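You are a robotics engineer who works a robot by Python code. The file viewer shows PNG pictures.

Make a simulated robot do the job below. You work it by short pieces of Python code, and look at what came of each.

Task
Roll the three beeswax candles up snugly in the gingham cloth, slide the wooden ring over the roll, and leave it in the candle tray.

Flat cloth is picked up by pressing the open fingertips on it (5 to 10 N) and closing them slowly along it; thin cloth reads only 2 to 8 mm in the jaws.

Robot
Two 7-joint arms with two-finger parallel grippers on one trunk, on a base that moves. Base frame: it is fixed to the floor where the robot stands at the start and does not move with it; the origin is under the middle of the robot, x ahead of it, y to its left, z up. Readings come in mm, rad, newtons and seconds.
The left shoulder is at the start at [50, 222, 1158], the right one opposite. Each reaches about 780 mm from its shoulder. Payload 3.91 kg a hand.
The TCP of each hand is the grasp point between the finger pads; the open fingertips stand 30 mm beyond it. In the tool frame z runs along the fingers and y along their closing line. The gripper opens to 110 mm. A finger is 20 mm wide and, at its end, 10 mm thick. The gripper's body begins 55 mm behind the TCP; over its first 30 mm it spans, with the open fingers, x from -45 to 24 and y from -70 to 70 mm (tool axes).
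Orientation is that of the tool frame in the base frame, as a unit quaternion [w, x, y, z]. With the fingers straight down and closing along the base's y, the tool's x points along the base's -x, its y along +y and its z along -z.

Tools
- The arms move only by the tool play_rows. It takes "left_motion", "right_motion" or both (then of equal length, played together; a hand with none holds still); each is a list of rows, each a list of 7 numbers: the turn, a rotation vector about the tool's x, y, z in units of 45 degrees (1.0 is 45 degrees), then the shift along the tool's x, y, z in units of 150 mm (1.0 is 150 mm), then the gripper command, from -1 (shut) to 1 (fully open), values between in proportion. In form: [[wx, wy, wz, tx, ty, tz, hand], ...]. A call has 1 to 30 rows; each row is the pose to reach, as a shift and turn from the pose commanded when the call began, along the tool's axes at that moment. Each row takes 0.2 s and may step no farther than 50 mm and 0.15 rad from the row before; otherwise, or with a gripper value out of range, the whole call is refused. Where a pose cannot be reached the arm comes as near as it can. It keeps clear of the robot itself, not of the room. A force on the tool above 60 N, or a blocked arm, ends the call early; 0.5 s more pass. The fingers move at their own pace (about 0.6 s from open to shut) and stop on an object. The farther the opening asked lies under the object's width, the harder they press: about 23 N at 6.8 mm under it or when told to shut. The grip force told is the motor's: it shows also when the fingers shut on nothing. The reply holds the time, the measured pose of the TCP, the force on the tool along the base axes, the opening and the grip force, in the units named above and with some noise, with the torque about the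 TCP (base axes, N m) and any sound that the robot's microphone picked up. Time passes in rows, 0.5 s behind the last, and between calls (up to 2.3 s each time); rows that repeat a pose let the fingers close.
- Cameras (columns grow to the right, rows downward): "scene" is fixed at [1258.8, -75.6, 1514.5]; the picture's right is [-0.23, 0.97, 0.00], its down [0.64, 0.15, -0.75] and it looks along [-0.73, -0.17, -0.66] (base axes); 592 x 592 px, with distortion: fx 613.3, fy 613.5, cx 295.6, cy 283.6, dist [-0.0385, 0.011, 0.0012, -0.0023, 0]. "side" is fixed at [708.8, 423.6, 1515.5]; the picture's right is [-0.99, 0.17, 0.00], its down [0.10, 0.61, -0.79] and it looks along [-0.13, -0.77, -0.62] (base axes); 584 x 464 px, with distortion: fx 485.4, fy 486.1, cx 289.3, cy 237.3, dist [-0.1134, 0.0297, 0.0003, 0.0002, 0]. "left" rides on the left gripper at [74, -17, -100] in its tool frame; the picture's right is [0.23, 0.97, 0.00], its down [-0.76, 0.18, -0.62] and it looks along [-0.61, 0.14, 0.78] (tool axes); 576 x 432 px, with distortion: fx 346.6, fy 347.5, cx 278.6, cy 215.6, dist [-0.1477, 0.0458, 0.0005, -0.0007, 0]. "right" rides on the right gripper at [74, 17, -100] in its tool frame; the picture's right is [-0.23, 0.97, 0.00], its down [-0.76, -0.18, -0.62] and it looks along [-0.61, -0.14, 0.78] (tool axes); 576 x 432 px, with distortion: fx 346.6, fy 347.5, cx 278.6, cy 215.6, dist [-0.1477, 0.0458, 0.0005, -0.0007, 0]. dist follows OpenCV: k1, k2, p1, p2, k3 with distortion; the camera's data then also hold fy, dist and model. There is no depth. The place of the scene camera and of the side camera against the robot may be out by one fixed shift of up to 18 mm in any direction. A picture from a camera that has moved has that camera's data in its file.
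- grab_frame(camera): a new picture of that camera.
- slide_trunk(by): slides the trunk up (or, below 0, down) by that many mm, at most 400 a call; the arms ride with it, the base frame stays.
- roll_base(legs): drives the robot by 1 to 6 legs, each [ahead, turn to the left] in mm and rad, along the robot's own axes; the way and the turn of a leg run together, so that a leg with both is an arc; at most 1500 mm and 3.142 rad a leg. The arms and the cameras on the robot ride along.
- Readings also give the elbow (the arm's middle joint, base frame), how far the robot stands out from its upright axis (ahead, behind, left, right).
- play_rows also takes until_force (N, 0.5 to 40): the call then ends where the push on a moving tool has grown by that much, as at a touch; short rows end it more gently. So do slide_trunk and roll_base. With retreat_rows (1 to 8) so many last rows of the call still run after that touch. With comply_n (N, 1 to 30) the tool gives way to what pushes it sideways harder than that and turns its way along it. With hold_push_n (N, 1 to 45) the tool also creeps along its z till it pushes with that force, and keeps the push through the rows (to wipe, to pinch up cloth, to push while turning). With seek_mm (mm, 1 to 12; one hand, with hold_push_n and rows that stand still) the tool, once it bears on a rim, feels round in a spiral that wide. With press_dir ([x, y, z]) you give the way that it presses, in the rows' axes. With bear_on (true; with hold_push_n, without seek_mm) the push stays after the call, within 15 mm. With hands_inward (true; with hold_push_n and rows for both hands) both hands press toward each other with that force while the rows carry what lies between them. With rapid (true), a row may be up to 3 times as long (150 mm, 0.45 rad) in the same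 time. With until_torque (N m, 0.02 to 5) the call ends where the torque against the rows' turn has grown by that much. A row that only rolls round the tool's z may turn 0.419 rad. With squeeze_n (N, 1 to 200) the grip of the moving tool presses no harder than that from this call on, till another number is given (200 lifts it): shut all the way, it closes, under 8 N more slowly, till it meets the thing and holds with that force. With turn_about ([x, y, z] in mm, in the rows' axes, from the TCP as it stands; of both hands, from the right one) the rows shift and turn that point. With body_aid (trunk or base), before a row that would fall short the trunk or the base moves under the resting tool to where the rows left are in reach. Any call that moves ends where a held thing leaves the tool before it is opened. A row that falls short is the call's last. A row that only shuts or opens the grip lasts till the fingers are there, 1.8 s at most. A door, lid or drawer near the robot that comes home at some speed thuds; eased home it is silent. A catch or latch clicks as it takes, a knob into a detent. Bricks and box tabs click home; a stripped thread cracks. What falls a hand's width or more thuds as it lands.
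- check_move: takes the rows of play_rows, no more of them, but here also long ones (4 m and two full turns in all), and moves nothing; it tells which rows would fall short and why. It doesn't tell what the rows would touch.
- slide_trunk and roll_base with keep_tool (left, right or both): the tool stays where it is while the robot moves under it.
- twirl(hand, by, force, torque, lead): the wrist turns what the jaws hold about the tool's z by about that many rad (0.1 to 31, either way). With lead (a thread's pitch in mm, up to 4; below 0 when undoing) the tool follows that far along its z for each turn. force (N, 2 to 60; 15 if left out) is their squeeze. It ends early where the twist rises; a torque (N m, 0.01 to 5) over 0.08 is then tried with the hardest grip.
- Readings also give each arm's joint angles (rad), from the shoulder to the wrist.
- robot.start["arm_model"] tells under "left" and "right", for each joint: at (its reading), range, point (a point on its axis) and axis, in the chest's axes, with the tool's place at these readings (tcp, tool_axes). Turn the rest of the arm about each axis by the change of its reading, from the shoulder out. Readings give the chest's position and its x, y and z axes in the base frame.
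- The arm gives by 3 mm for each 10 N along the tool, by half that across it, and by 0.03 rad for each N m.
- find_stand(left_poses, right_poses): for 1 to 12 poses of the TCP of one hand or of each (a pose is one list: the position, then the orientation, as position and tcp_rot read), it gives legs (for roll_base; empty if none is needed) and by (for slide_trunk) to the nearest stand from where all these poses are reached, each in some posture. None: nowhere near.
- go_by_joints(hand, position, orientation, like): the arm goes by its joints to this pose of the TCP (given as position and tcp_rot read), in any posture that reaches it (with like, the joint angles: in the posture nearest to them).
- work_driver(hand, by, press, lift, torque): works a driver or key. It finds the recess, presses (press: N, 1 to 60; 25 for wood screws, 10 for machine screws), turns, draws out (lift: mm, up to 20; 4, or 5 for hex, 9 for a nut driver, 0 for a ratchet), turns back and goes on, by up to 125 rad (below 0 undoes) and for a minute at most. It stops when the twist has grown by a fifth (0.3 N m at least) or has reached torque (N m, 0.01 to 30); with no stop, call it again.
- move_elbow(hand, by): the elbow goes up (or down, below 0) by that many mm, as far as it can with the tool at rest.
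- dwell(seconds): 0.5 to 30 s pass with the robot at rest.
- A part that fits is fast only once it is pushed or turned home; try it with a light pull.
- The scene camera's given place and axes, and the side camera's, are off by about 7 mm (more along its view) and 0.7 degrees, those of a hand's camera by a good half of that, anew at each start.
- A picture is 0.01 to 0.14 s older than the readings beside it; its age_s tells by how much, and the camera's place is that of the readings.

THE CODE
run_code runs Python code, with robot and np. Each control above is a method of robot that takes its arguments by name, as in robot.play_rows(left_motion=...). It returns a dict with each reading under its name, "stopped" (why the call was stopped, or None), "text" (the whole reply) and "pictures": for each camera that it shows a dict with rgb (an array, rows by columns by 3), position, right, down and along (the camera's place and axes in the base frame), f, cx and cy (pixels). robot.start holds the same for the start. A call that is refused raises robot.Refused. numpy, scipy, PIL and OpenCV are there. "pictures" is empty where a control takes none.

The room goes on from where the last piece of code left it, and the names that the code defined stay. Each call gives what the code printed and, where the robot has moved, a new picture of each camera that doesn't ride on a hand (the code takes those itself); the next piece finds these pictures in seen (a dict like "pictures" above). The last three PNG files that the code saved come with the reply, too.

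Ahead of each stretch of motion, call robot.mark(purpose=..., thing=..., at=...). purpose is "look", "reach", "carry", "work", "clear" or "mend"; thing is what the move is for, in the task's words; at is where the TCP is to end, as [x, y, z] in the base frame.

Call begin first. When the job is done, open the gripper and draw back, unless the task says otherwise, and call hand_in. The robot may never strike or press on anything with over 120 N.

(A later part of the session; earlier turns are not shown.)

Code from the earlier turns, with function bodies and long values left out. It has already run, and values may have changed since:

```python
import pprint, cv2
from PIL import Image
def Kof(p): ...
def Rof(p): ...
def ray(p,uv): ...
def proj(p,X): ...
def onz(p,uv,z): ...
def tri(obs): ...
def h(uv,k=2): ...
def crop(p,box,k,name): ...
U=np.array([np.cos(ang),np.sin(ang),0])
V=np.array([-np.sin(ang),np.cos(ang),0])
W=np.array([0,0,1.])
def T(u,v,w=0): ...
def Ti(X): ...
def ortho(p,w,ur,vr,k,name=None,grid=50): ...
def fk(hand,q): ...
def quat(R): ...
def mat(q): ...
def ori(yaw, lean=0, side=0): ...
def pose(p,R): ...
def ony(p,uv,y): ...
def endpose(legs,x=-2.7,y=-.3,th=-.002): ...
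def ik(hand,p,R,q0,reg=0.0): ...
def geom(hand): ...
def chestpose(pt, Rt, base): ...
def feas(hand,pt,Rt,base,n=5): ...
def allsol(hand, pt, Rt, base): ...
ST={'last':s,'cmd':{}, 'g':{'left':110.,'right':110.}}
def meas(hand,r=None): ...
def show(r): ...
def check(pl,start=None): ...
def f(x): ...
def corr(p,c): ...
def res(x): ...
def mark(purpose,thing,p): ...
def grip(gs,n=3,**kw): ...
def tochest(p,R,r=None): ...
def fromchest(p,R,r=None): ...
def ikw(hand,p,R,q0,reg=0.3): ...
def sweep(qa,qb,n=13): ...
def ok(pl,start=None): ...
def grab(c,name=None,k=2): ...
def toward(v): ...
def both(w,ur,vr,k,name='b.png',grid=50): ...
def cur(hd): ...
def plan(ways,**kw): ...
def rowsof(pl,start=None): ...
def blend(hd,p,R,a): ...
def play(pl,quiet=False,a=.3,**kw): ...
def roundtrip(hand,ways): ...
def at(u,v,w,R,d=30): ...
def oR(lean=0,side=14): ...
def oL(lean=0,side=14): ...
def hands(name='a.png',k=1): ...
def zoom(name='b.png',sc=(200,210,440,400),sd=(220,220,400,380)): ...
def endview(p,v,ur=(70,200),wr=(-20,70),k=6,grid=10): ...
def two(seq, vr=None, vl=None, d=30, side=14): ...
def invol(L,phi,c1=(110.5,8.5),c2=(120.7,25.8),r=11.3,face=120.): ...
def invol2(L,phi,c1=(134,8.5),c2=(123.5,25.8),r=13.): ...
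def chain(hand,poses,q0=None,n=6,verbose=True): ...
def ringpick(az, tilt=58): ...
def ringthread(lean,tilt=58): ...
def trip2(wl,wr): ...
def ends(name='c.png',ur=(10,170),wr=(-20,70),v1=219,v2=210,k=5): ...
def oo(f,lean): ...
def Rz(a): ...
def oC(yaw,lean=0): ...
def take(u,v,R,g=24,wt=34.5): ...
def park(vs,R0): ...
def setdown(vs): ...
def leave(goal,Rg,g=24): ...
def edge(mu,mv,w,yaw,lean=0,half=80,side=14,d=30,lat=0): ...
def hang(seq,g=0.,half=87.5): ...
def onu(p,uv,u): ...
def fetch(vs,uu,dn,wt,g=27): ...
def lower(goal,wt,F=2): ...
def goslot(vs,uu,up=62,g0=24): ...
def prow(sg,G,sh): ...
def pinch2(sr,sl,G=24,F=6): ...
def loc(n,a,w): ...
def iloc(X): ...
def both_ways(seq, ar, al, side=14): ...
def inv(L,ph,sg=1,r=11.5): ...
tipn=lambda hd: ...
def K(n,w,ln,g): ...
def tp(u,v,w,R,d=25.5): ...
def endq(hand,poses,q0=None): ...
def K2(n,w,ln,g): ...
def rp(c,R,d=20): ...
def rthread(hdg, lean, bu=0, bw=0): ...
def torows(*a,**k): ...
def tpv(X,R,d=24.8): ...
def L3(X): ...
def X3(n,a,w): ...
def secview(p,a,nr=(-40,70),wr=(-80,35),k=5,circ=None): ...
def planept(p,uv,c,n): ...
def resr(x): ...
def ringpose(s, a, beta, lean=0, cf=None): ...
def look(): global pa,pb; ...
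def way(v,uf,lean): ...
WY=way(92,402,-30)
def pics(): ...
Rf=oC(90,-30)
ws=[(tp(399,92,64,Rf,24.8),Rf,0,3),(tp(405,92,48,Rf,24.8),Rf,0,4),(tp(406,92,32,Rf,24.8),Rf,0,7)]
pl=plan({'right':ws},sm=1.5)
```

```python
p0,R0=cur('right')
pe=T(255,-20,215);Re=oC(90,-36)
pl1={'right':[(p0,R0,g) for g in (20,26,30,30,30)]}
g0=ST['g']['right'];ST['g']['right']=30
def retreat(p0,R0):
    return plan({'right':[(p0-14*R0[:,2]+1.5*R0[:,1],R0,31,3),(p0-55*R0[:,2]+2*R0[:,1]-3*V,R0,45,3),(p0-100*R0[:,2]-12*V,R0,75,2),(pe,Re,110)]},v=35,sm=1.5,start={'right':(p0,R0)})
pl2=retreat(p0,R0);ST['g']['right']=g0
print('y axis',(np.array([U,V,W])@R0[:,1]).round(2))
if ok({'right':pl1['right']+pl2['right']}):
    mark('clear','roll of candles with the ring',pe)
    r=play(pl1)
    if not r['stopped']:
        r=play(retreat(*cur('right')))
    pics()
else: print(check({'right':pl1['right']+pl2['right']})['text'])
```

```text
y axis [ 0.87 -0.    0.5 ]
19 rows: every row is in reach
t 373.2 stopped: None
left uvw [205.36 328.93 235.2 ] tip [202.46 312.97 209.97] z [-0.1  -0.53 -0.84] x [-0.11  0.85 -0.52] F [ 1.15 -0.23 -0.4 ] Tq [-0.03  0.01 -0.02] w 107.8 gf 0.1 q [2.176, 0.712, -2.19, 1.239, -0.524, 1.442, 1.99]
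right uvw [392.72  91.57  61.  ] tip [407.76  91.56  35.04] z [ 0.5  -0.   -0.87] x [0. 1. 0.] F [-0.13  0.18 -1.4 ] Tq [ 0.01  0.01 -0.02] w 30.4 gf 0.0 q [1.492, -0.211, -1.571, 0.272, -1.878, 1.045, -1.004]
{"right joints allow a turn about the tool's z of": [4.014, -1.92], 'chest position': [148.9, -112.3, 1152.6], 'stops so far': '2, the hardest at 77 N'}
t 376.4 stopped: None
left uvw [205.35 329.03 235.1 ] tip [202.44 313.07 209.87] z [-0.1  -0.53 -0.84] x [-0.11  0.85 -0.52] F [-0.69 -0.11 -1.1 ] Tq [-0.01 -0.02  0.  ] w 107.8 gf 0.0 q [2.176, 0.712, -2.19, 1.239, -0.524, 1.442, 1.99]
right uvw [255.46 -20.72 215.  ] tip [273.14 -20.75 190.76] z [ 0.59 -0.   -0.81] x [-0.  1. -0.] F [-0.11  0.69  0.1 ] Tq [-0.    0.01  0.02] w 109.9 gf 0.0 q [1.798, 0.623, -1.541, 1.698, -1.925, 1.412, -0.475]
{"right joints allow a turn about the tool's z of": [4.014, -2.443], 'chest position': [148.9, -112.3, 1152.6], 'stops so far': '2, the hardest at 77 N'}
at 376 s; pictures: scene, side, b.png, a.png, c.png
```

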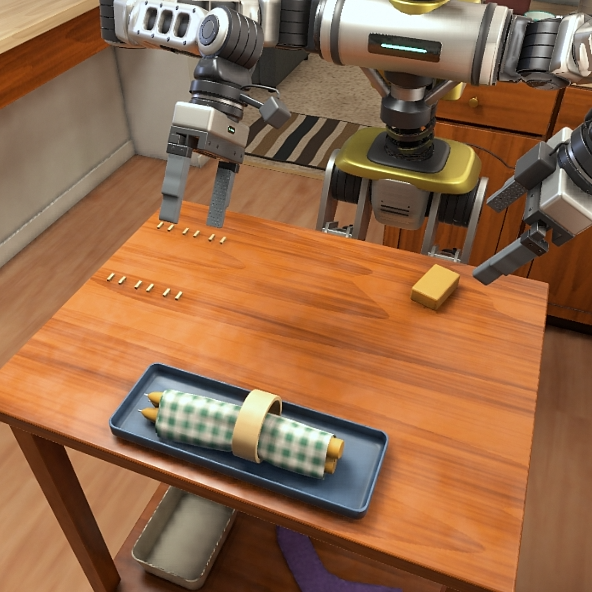

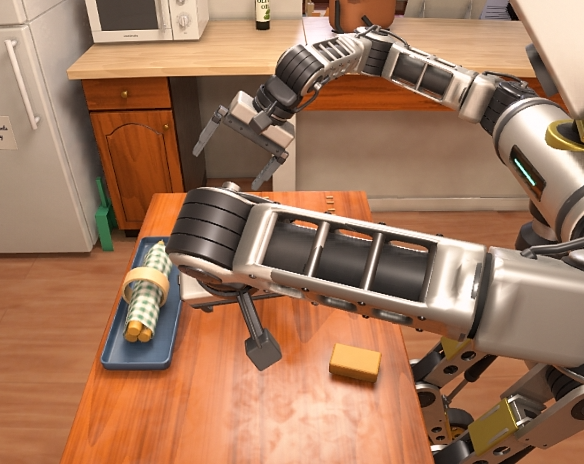

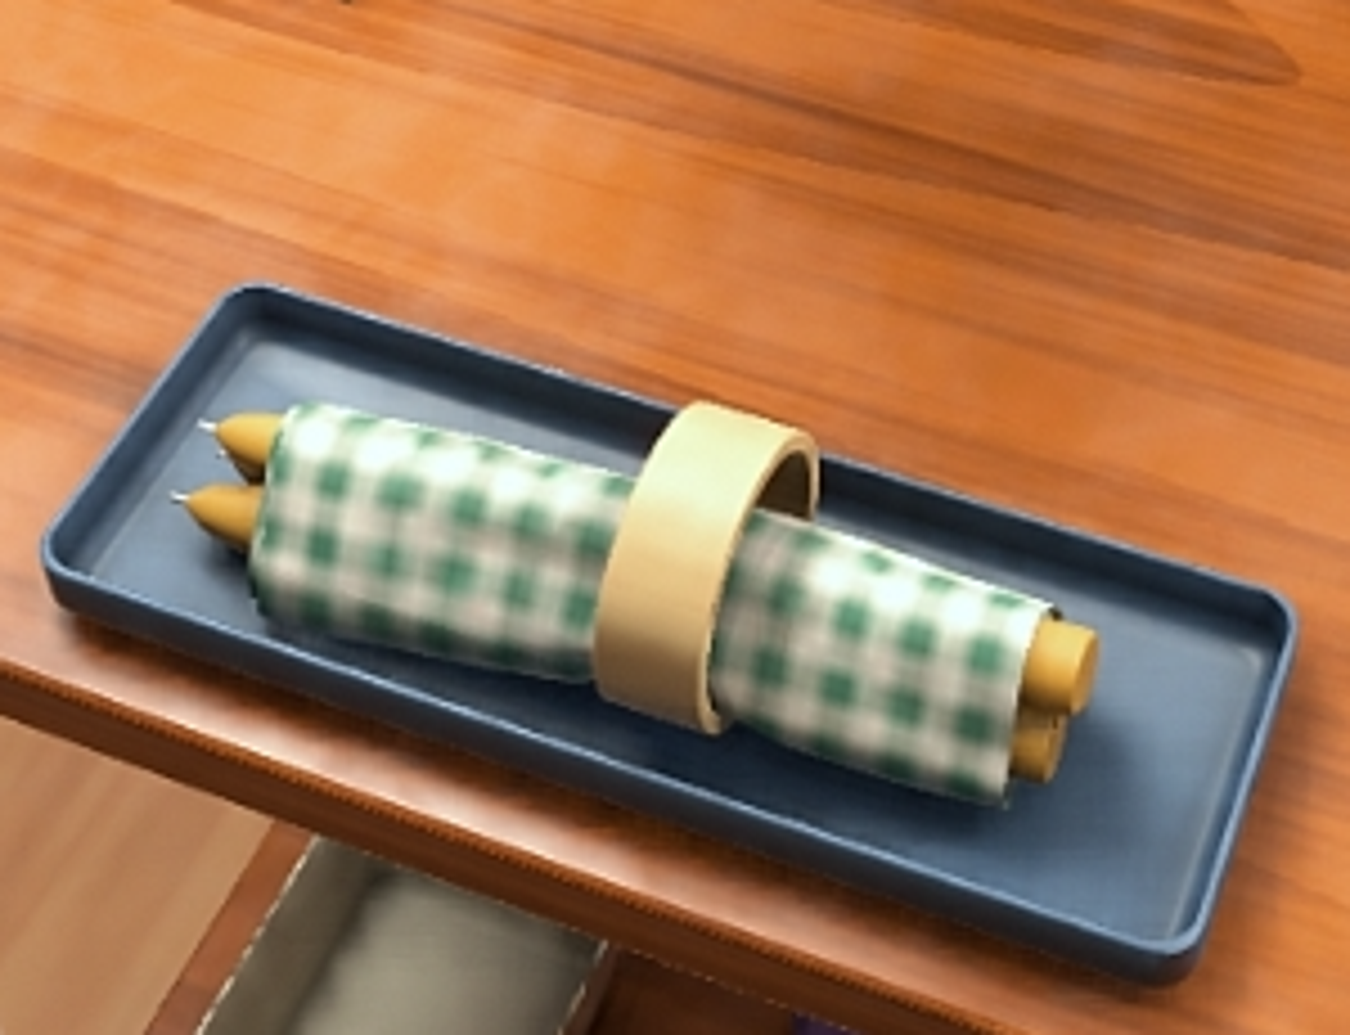

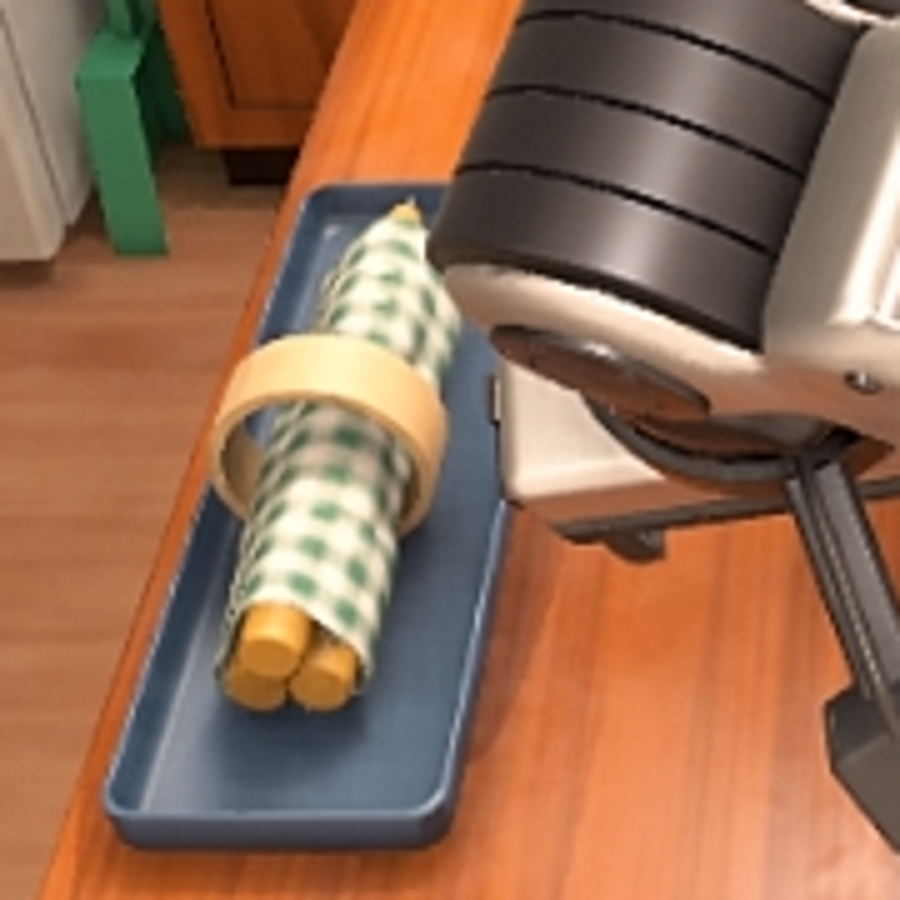

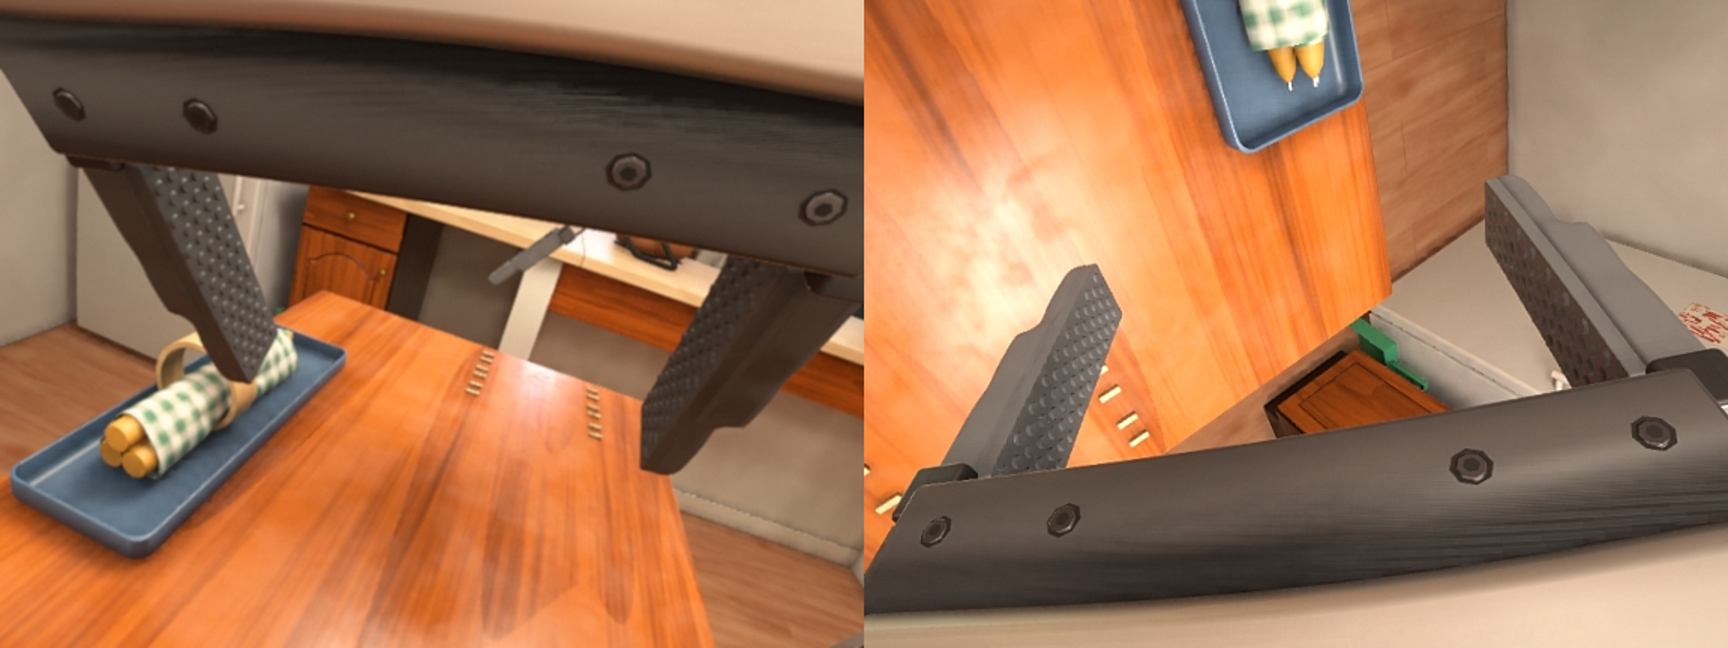

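```python
A=grab('scene')['rgb'].astype(float)
r=robot.dwell(seconds=3)
Bp=grab('scene')['rgb']
d=np.abs(cv2.GaussianBlur(A,(0,0),1.2)-cv2.GaussianBlur(Bp.astype(float),(0,0),1.2)).max(2)
print('max change over tray',d[355:525,100:395].max().round(1))
S=robot.start['pictures']['scene']['rgb']
Image.fromarray(np.hstack([S,Bp])).resize((1776,888),Image.BICUBIC).save('a.png')
Image.fromarray(np.hstack([robot.start['pictures']['side']['rgb'],grab('side')['rgb']])).resize((1752,696),Image.BICUBIC).save('b.png')
l=grab('left')['rgb'][::-1,::-1][200:380,0:240];rr=grab('right')['rgb'][0:120,200:360]
Image.fromarray(np.hstack([np.array(Image.fromarray(l).resize((960,720),Image.BICUBIC)),np.array(Image.fromarray(rr).resize((960,720),Image.BICUBIC))])).save('c.png')
```

```text
max change over tray 14.4
at 379 s; pictures: scene, side, a.png, b.png, c.png
```

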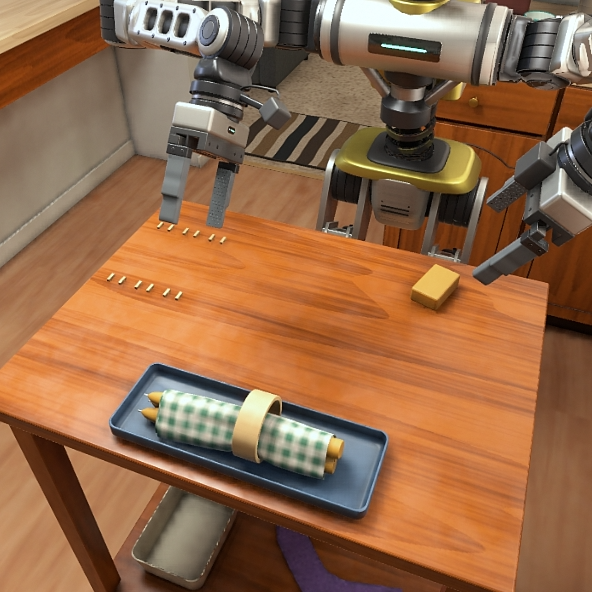

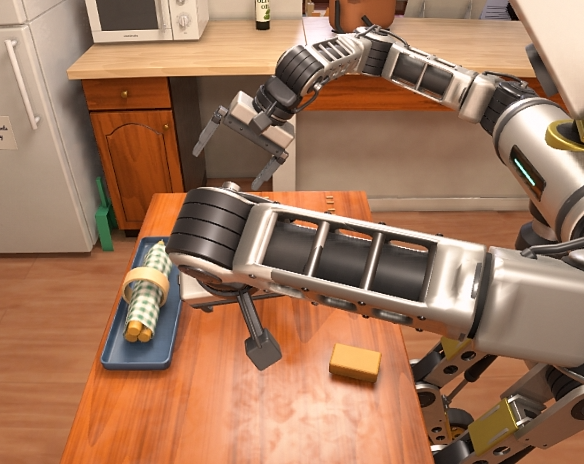

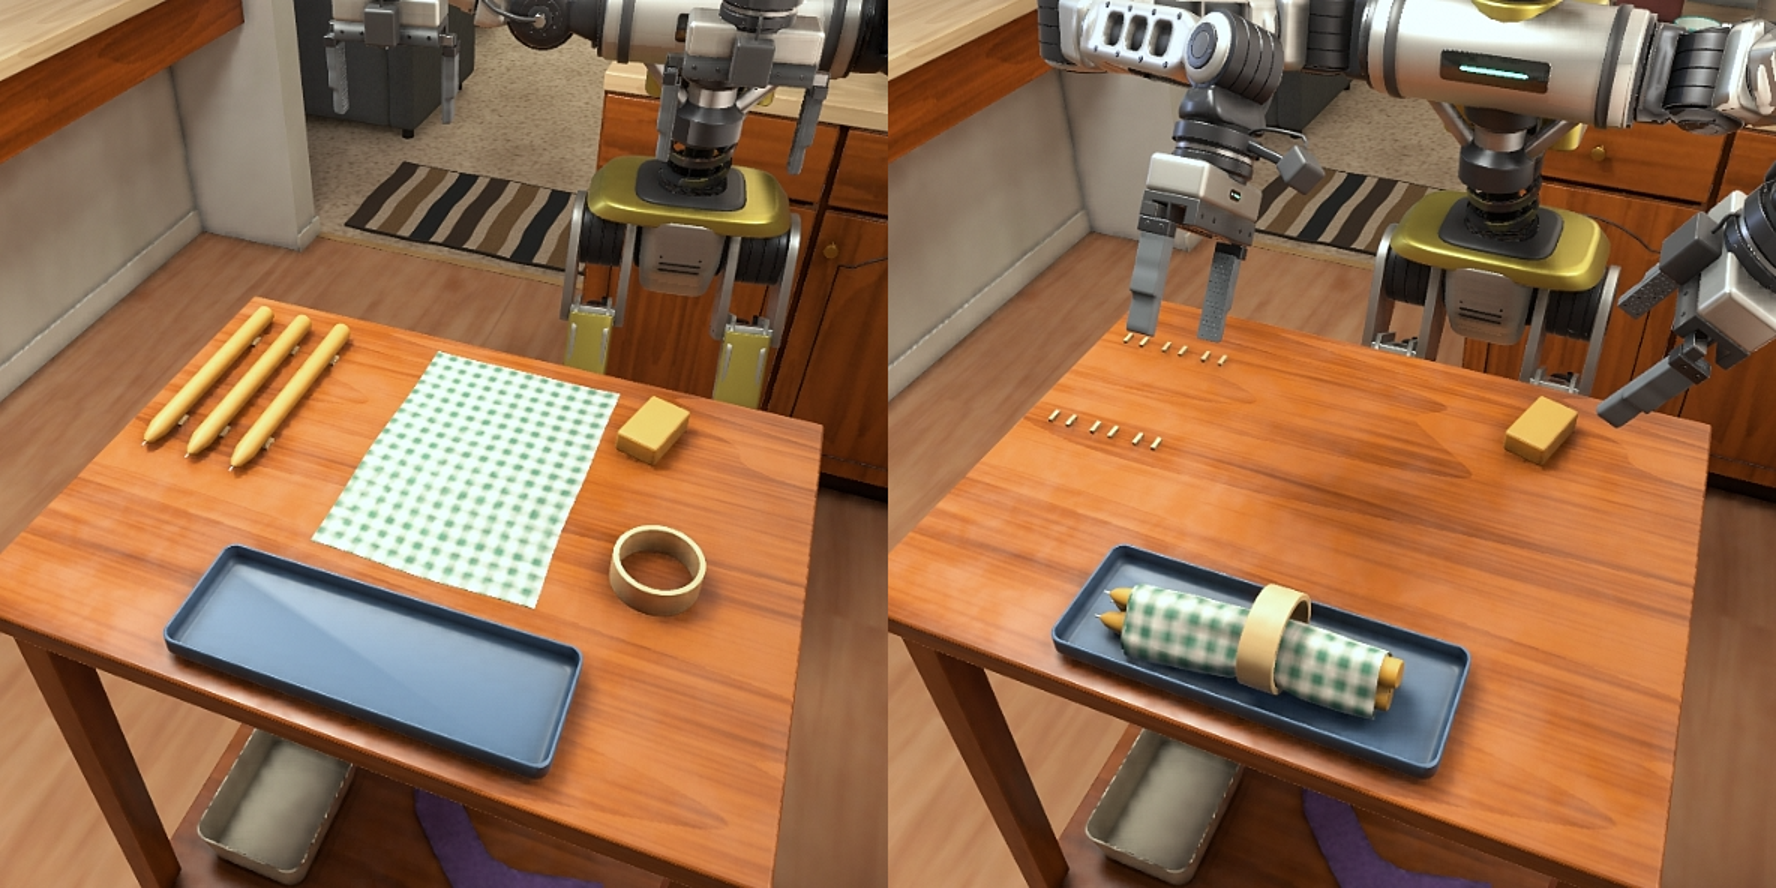

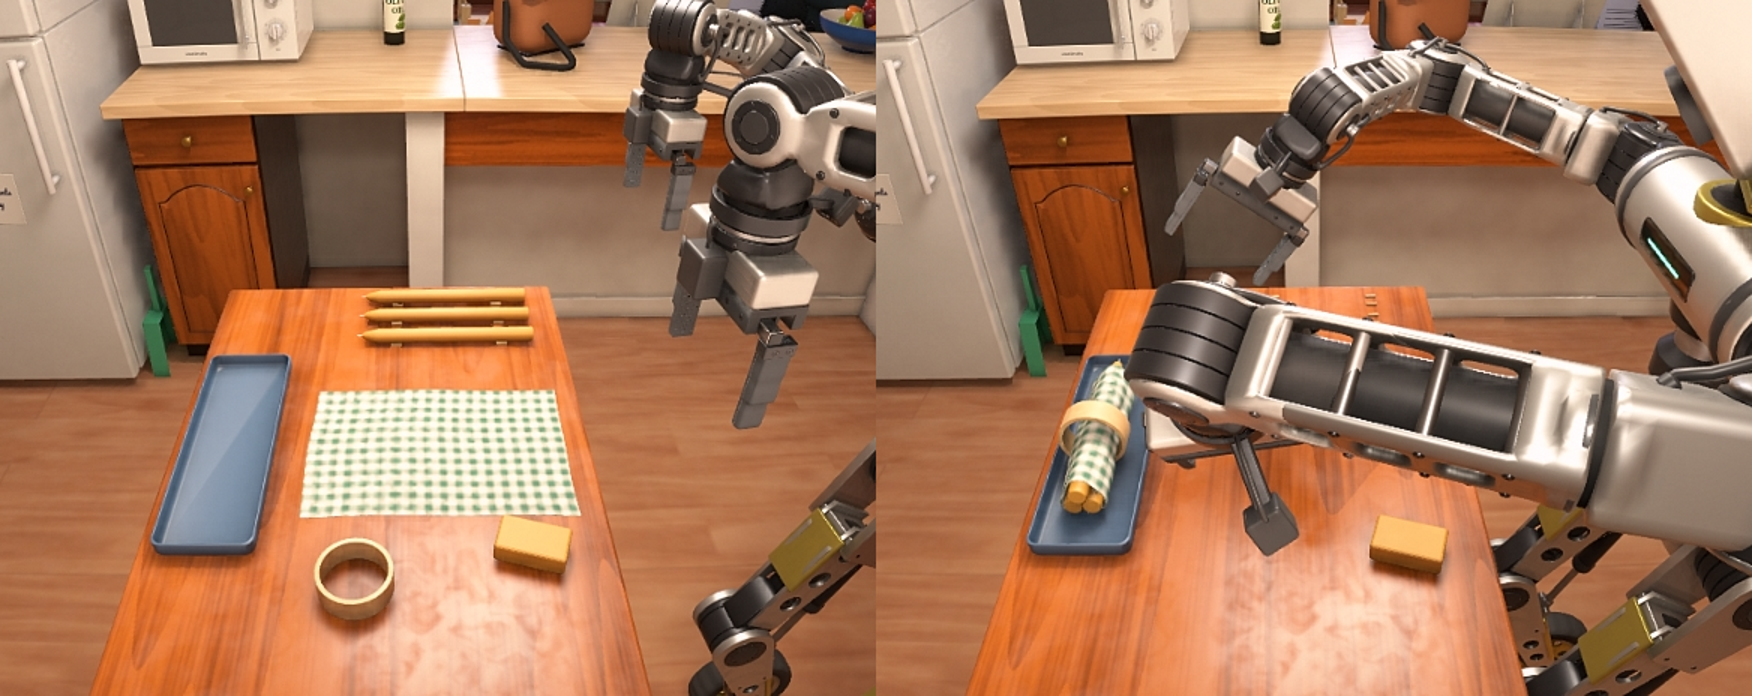

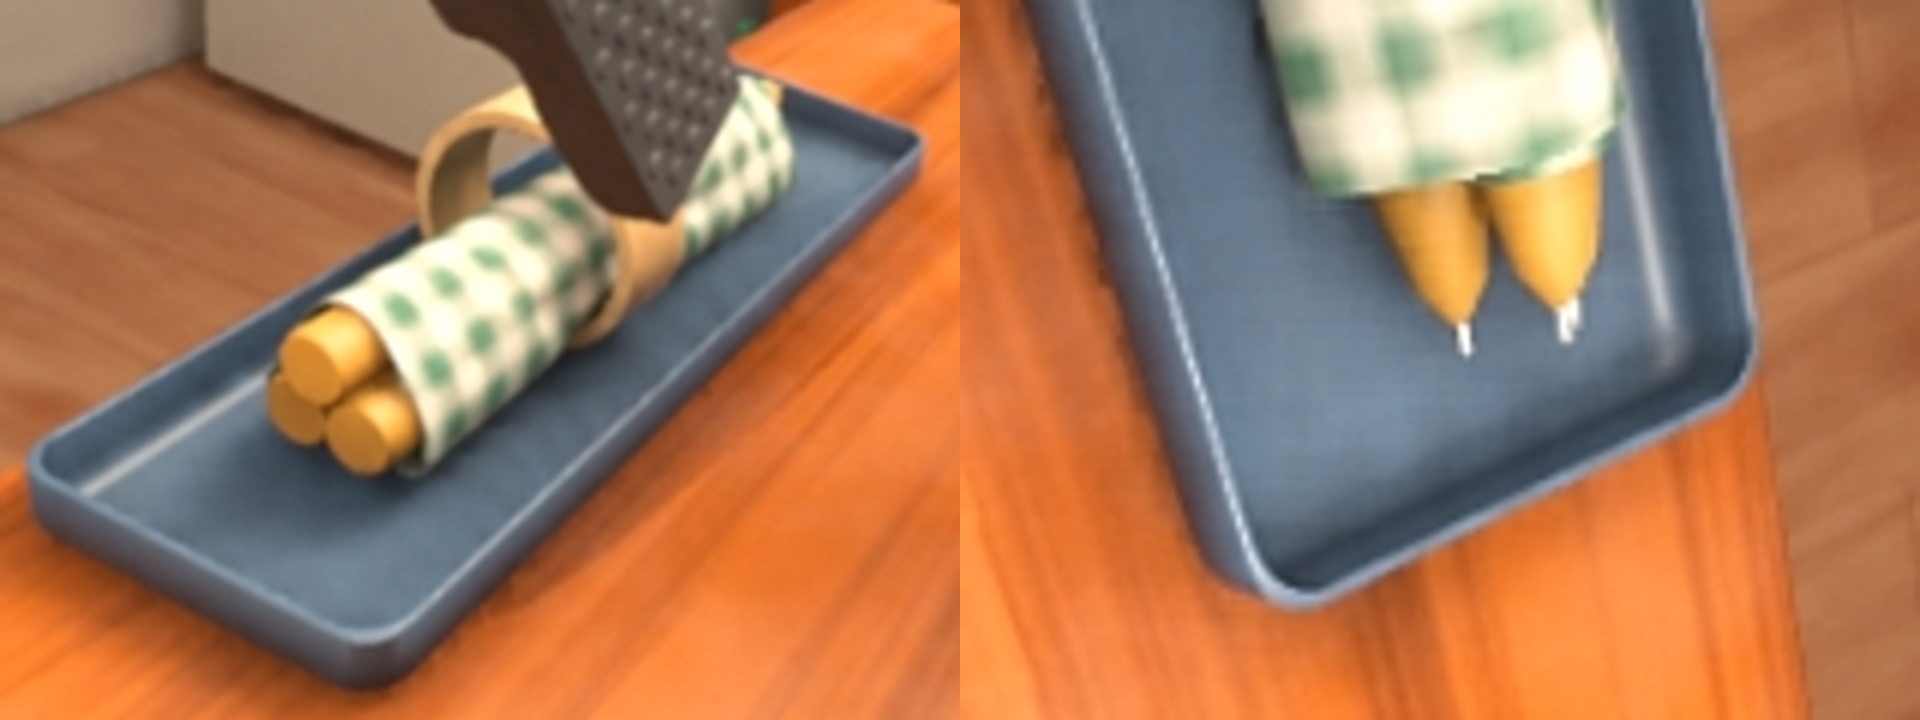

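Request:
hand_in()

```text
Handed in.
```

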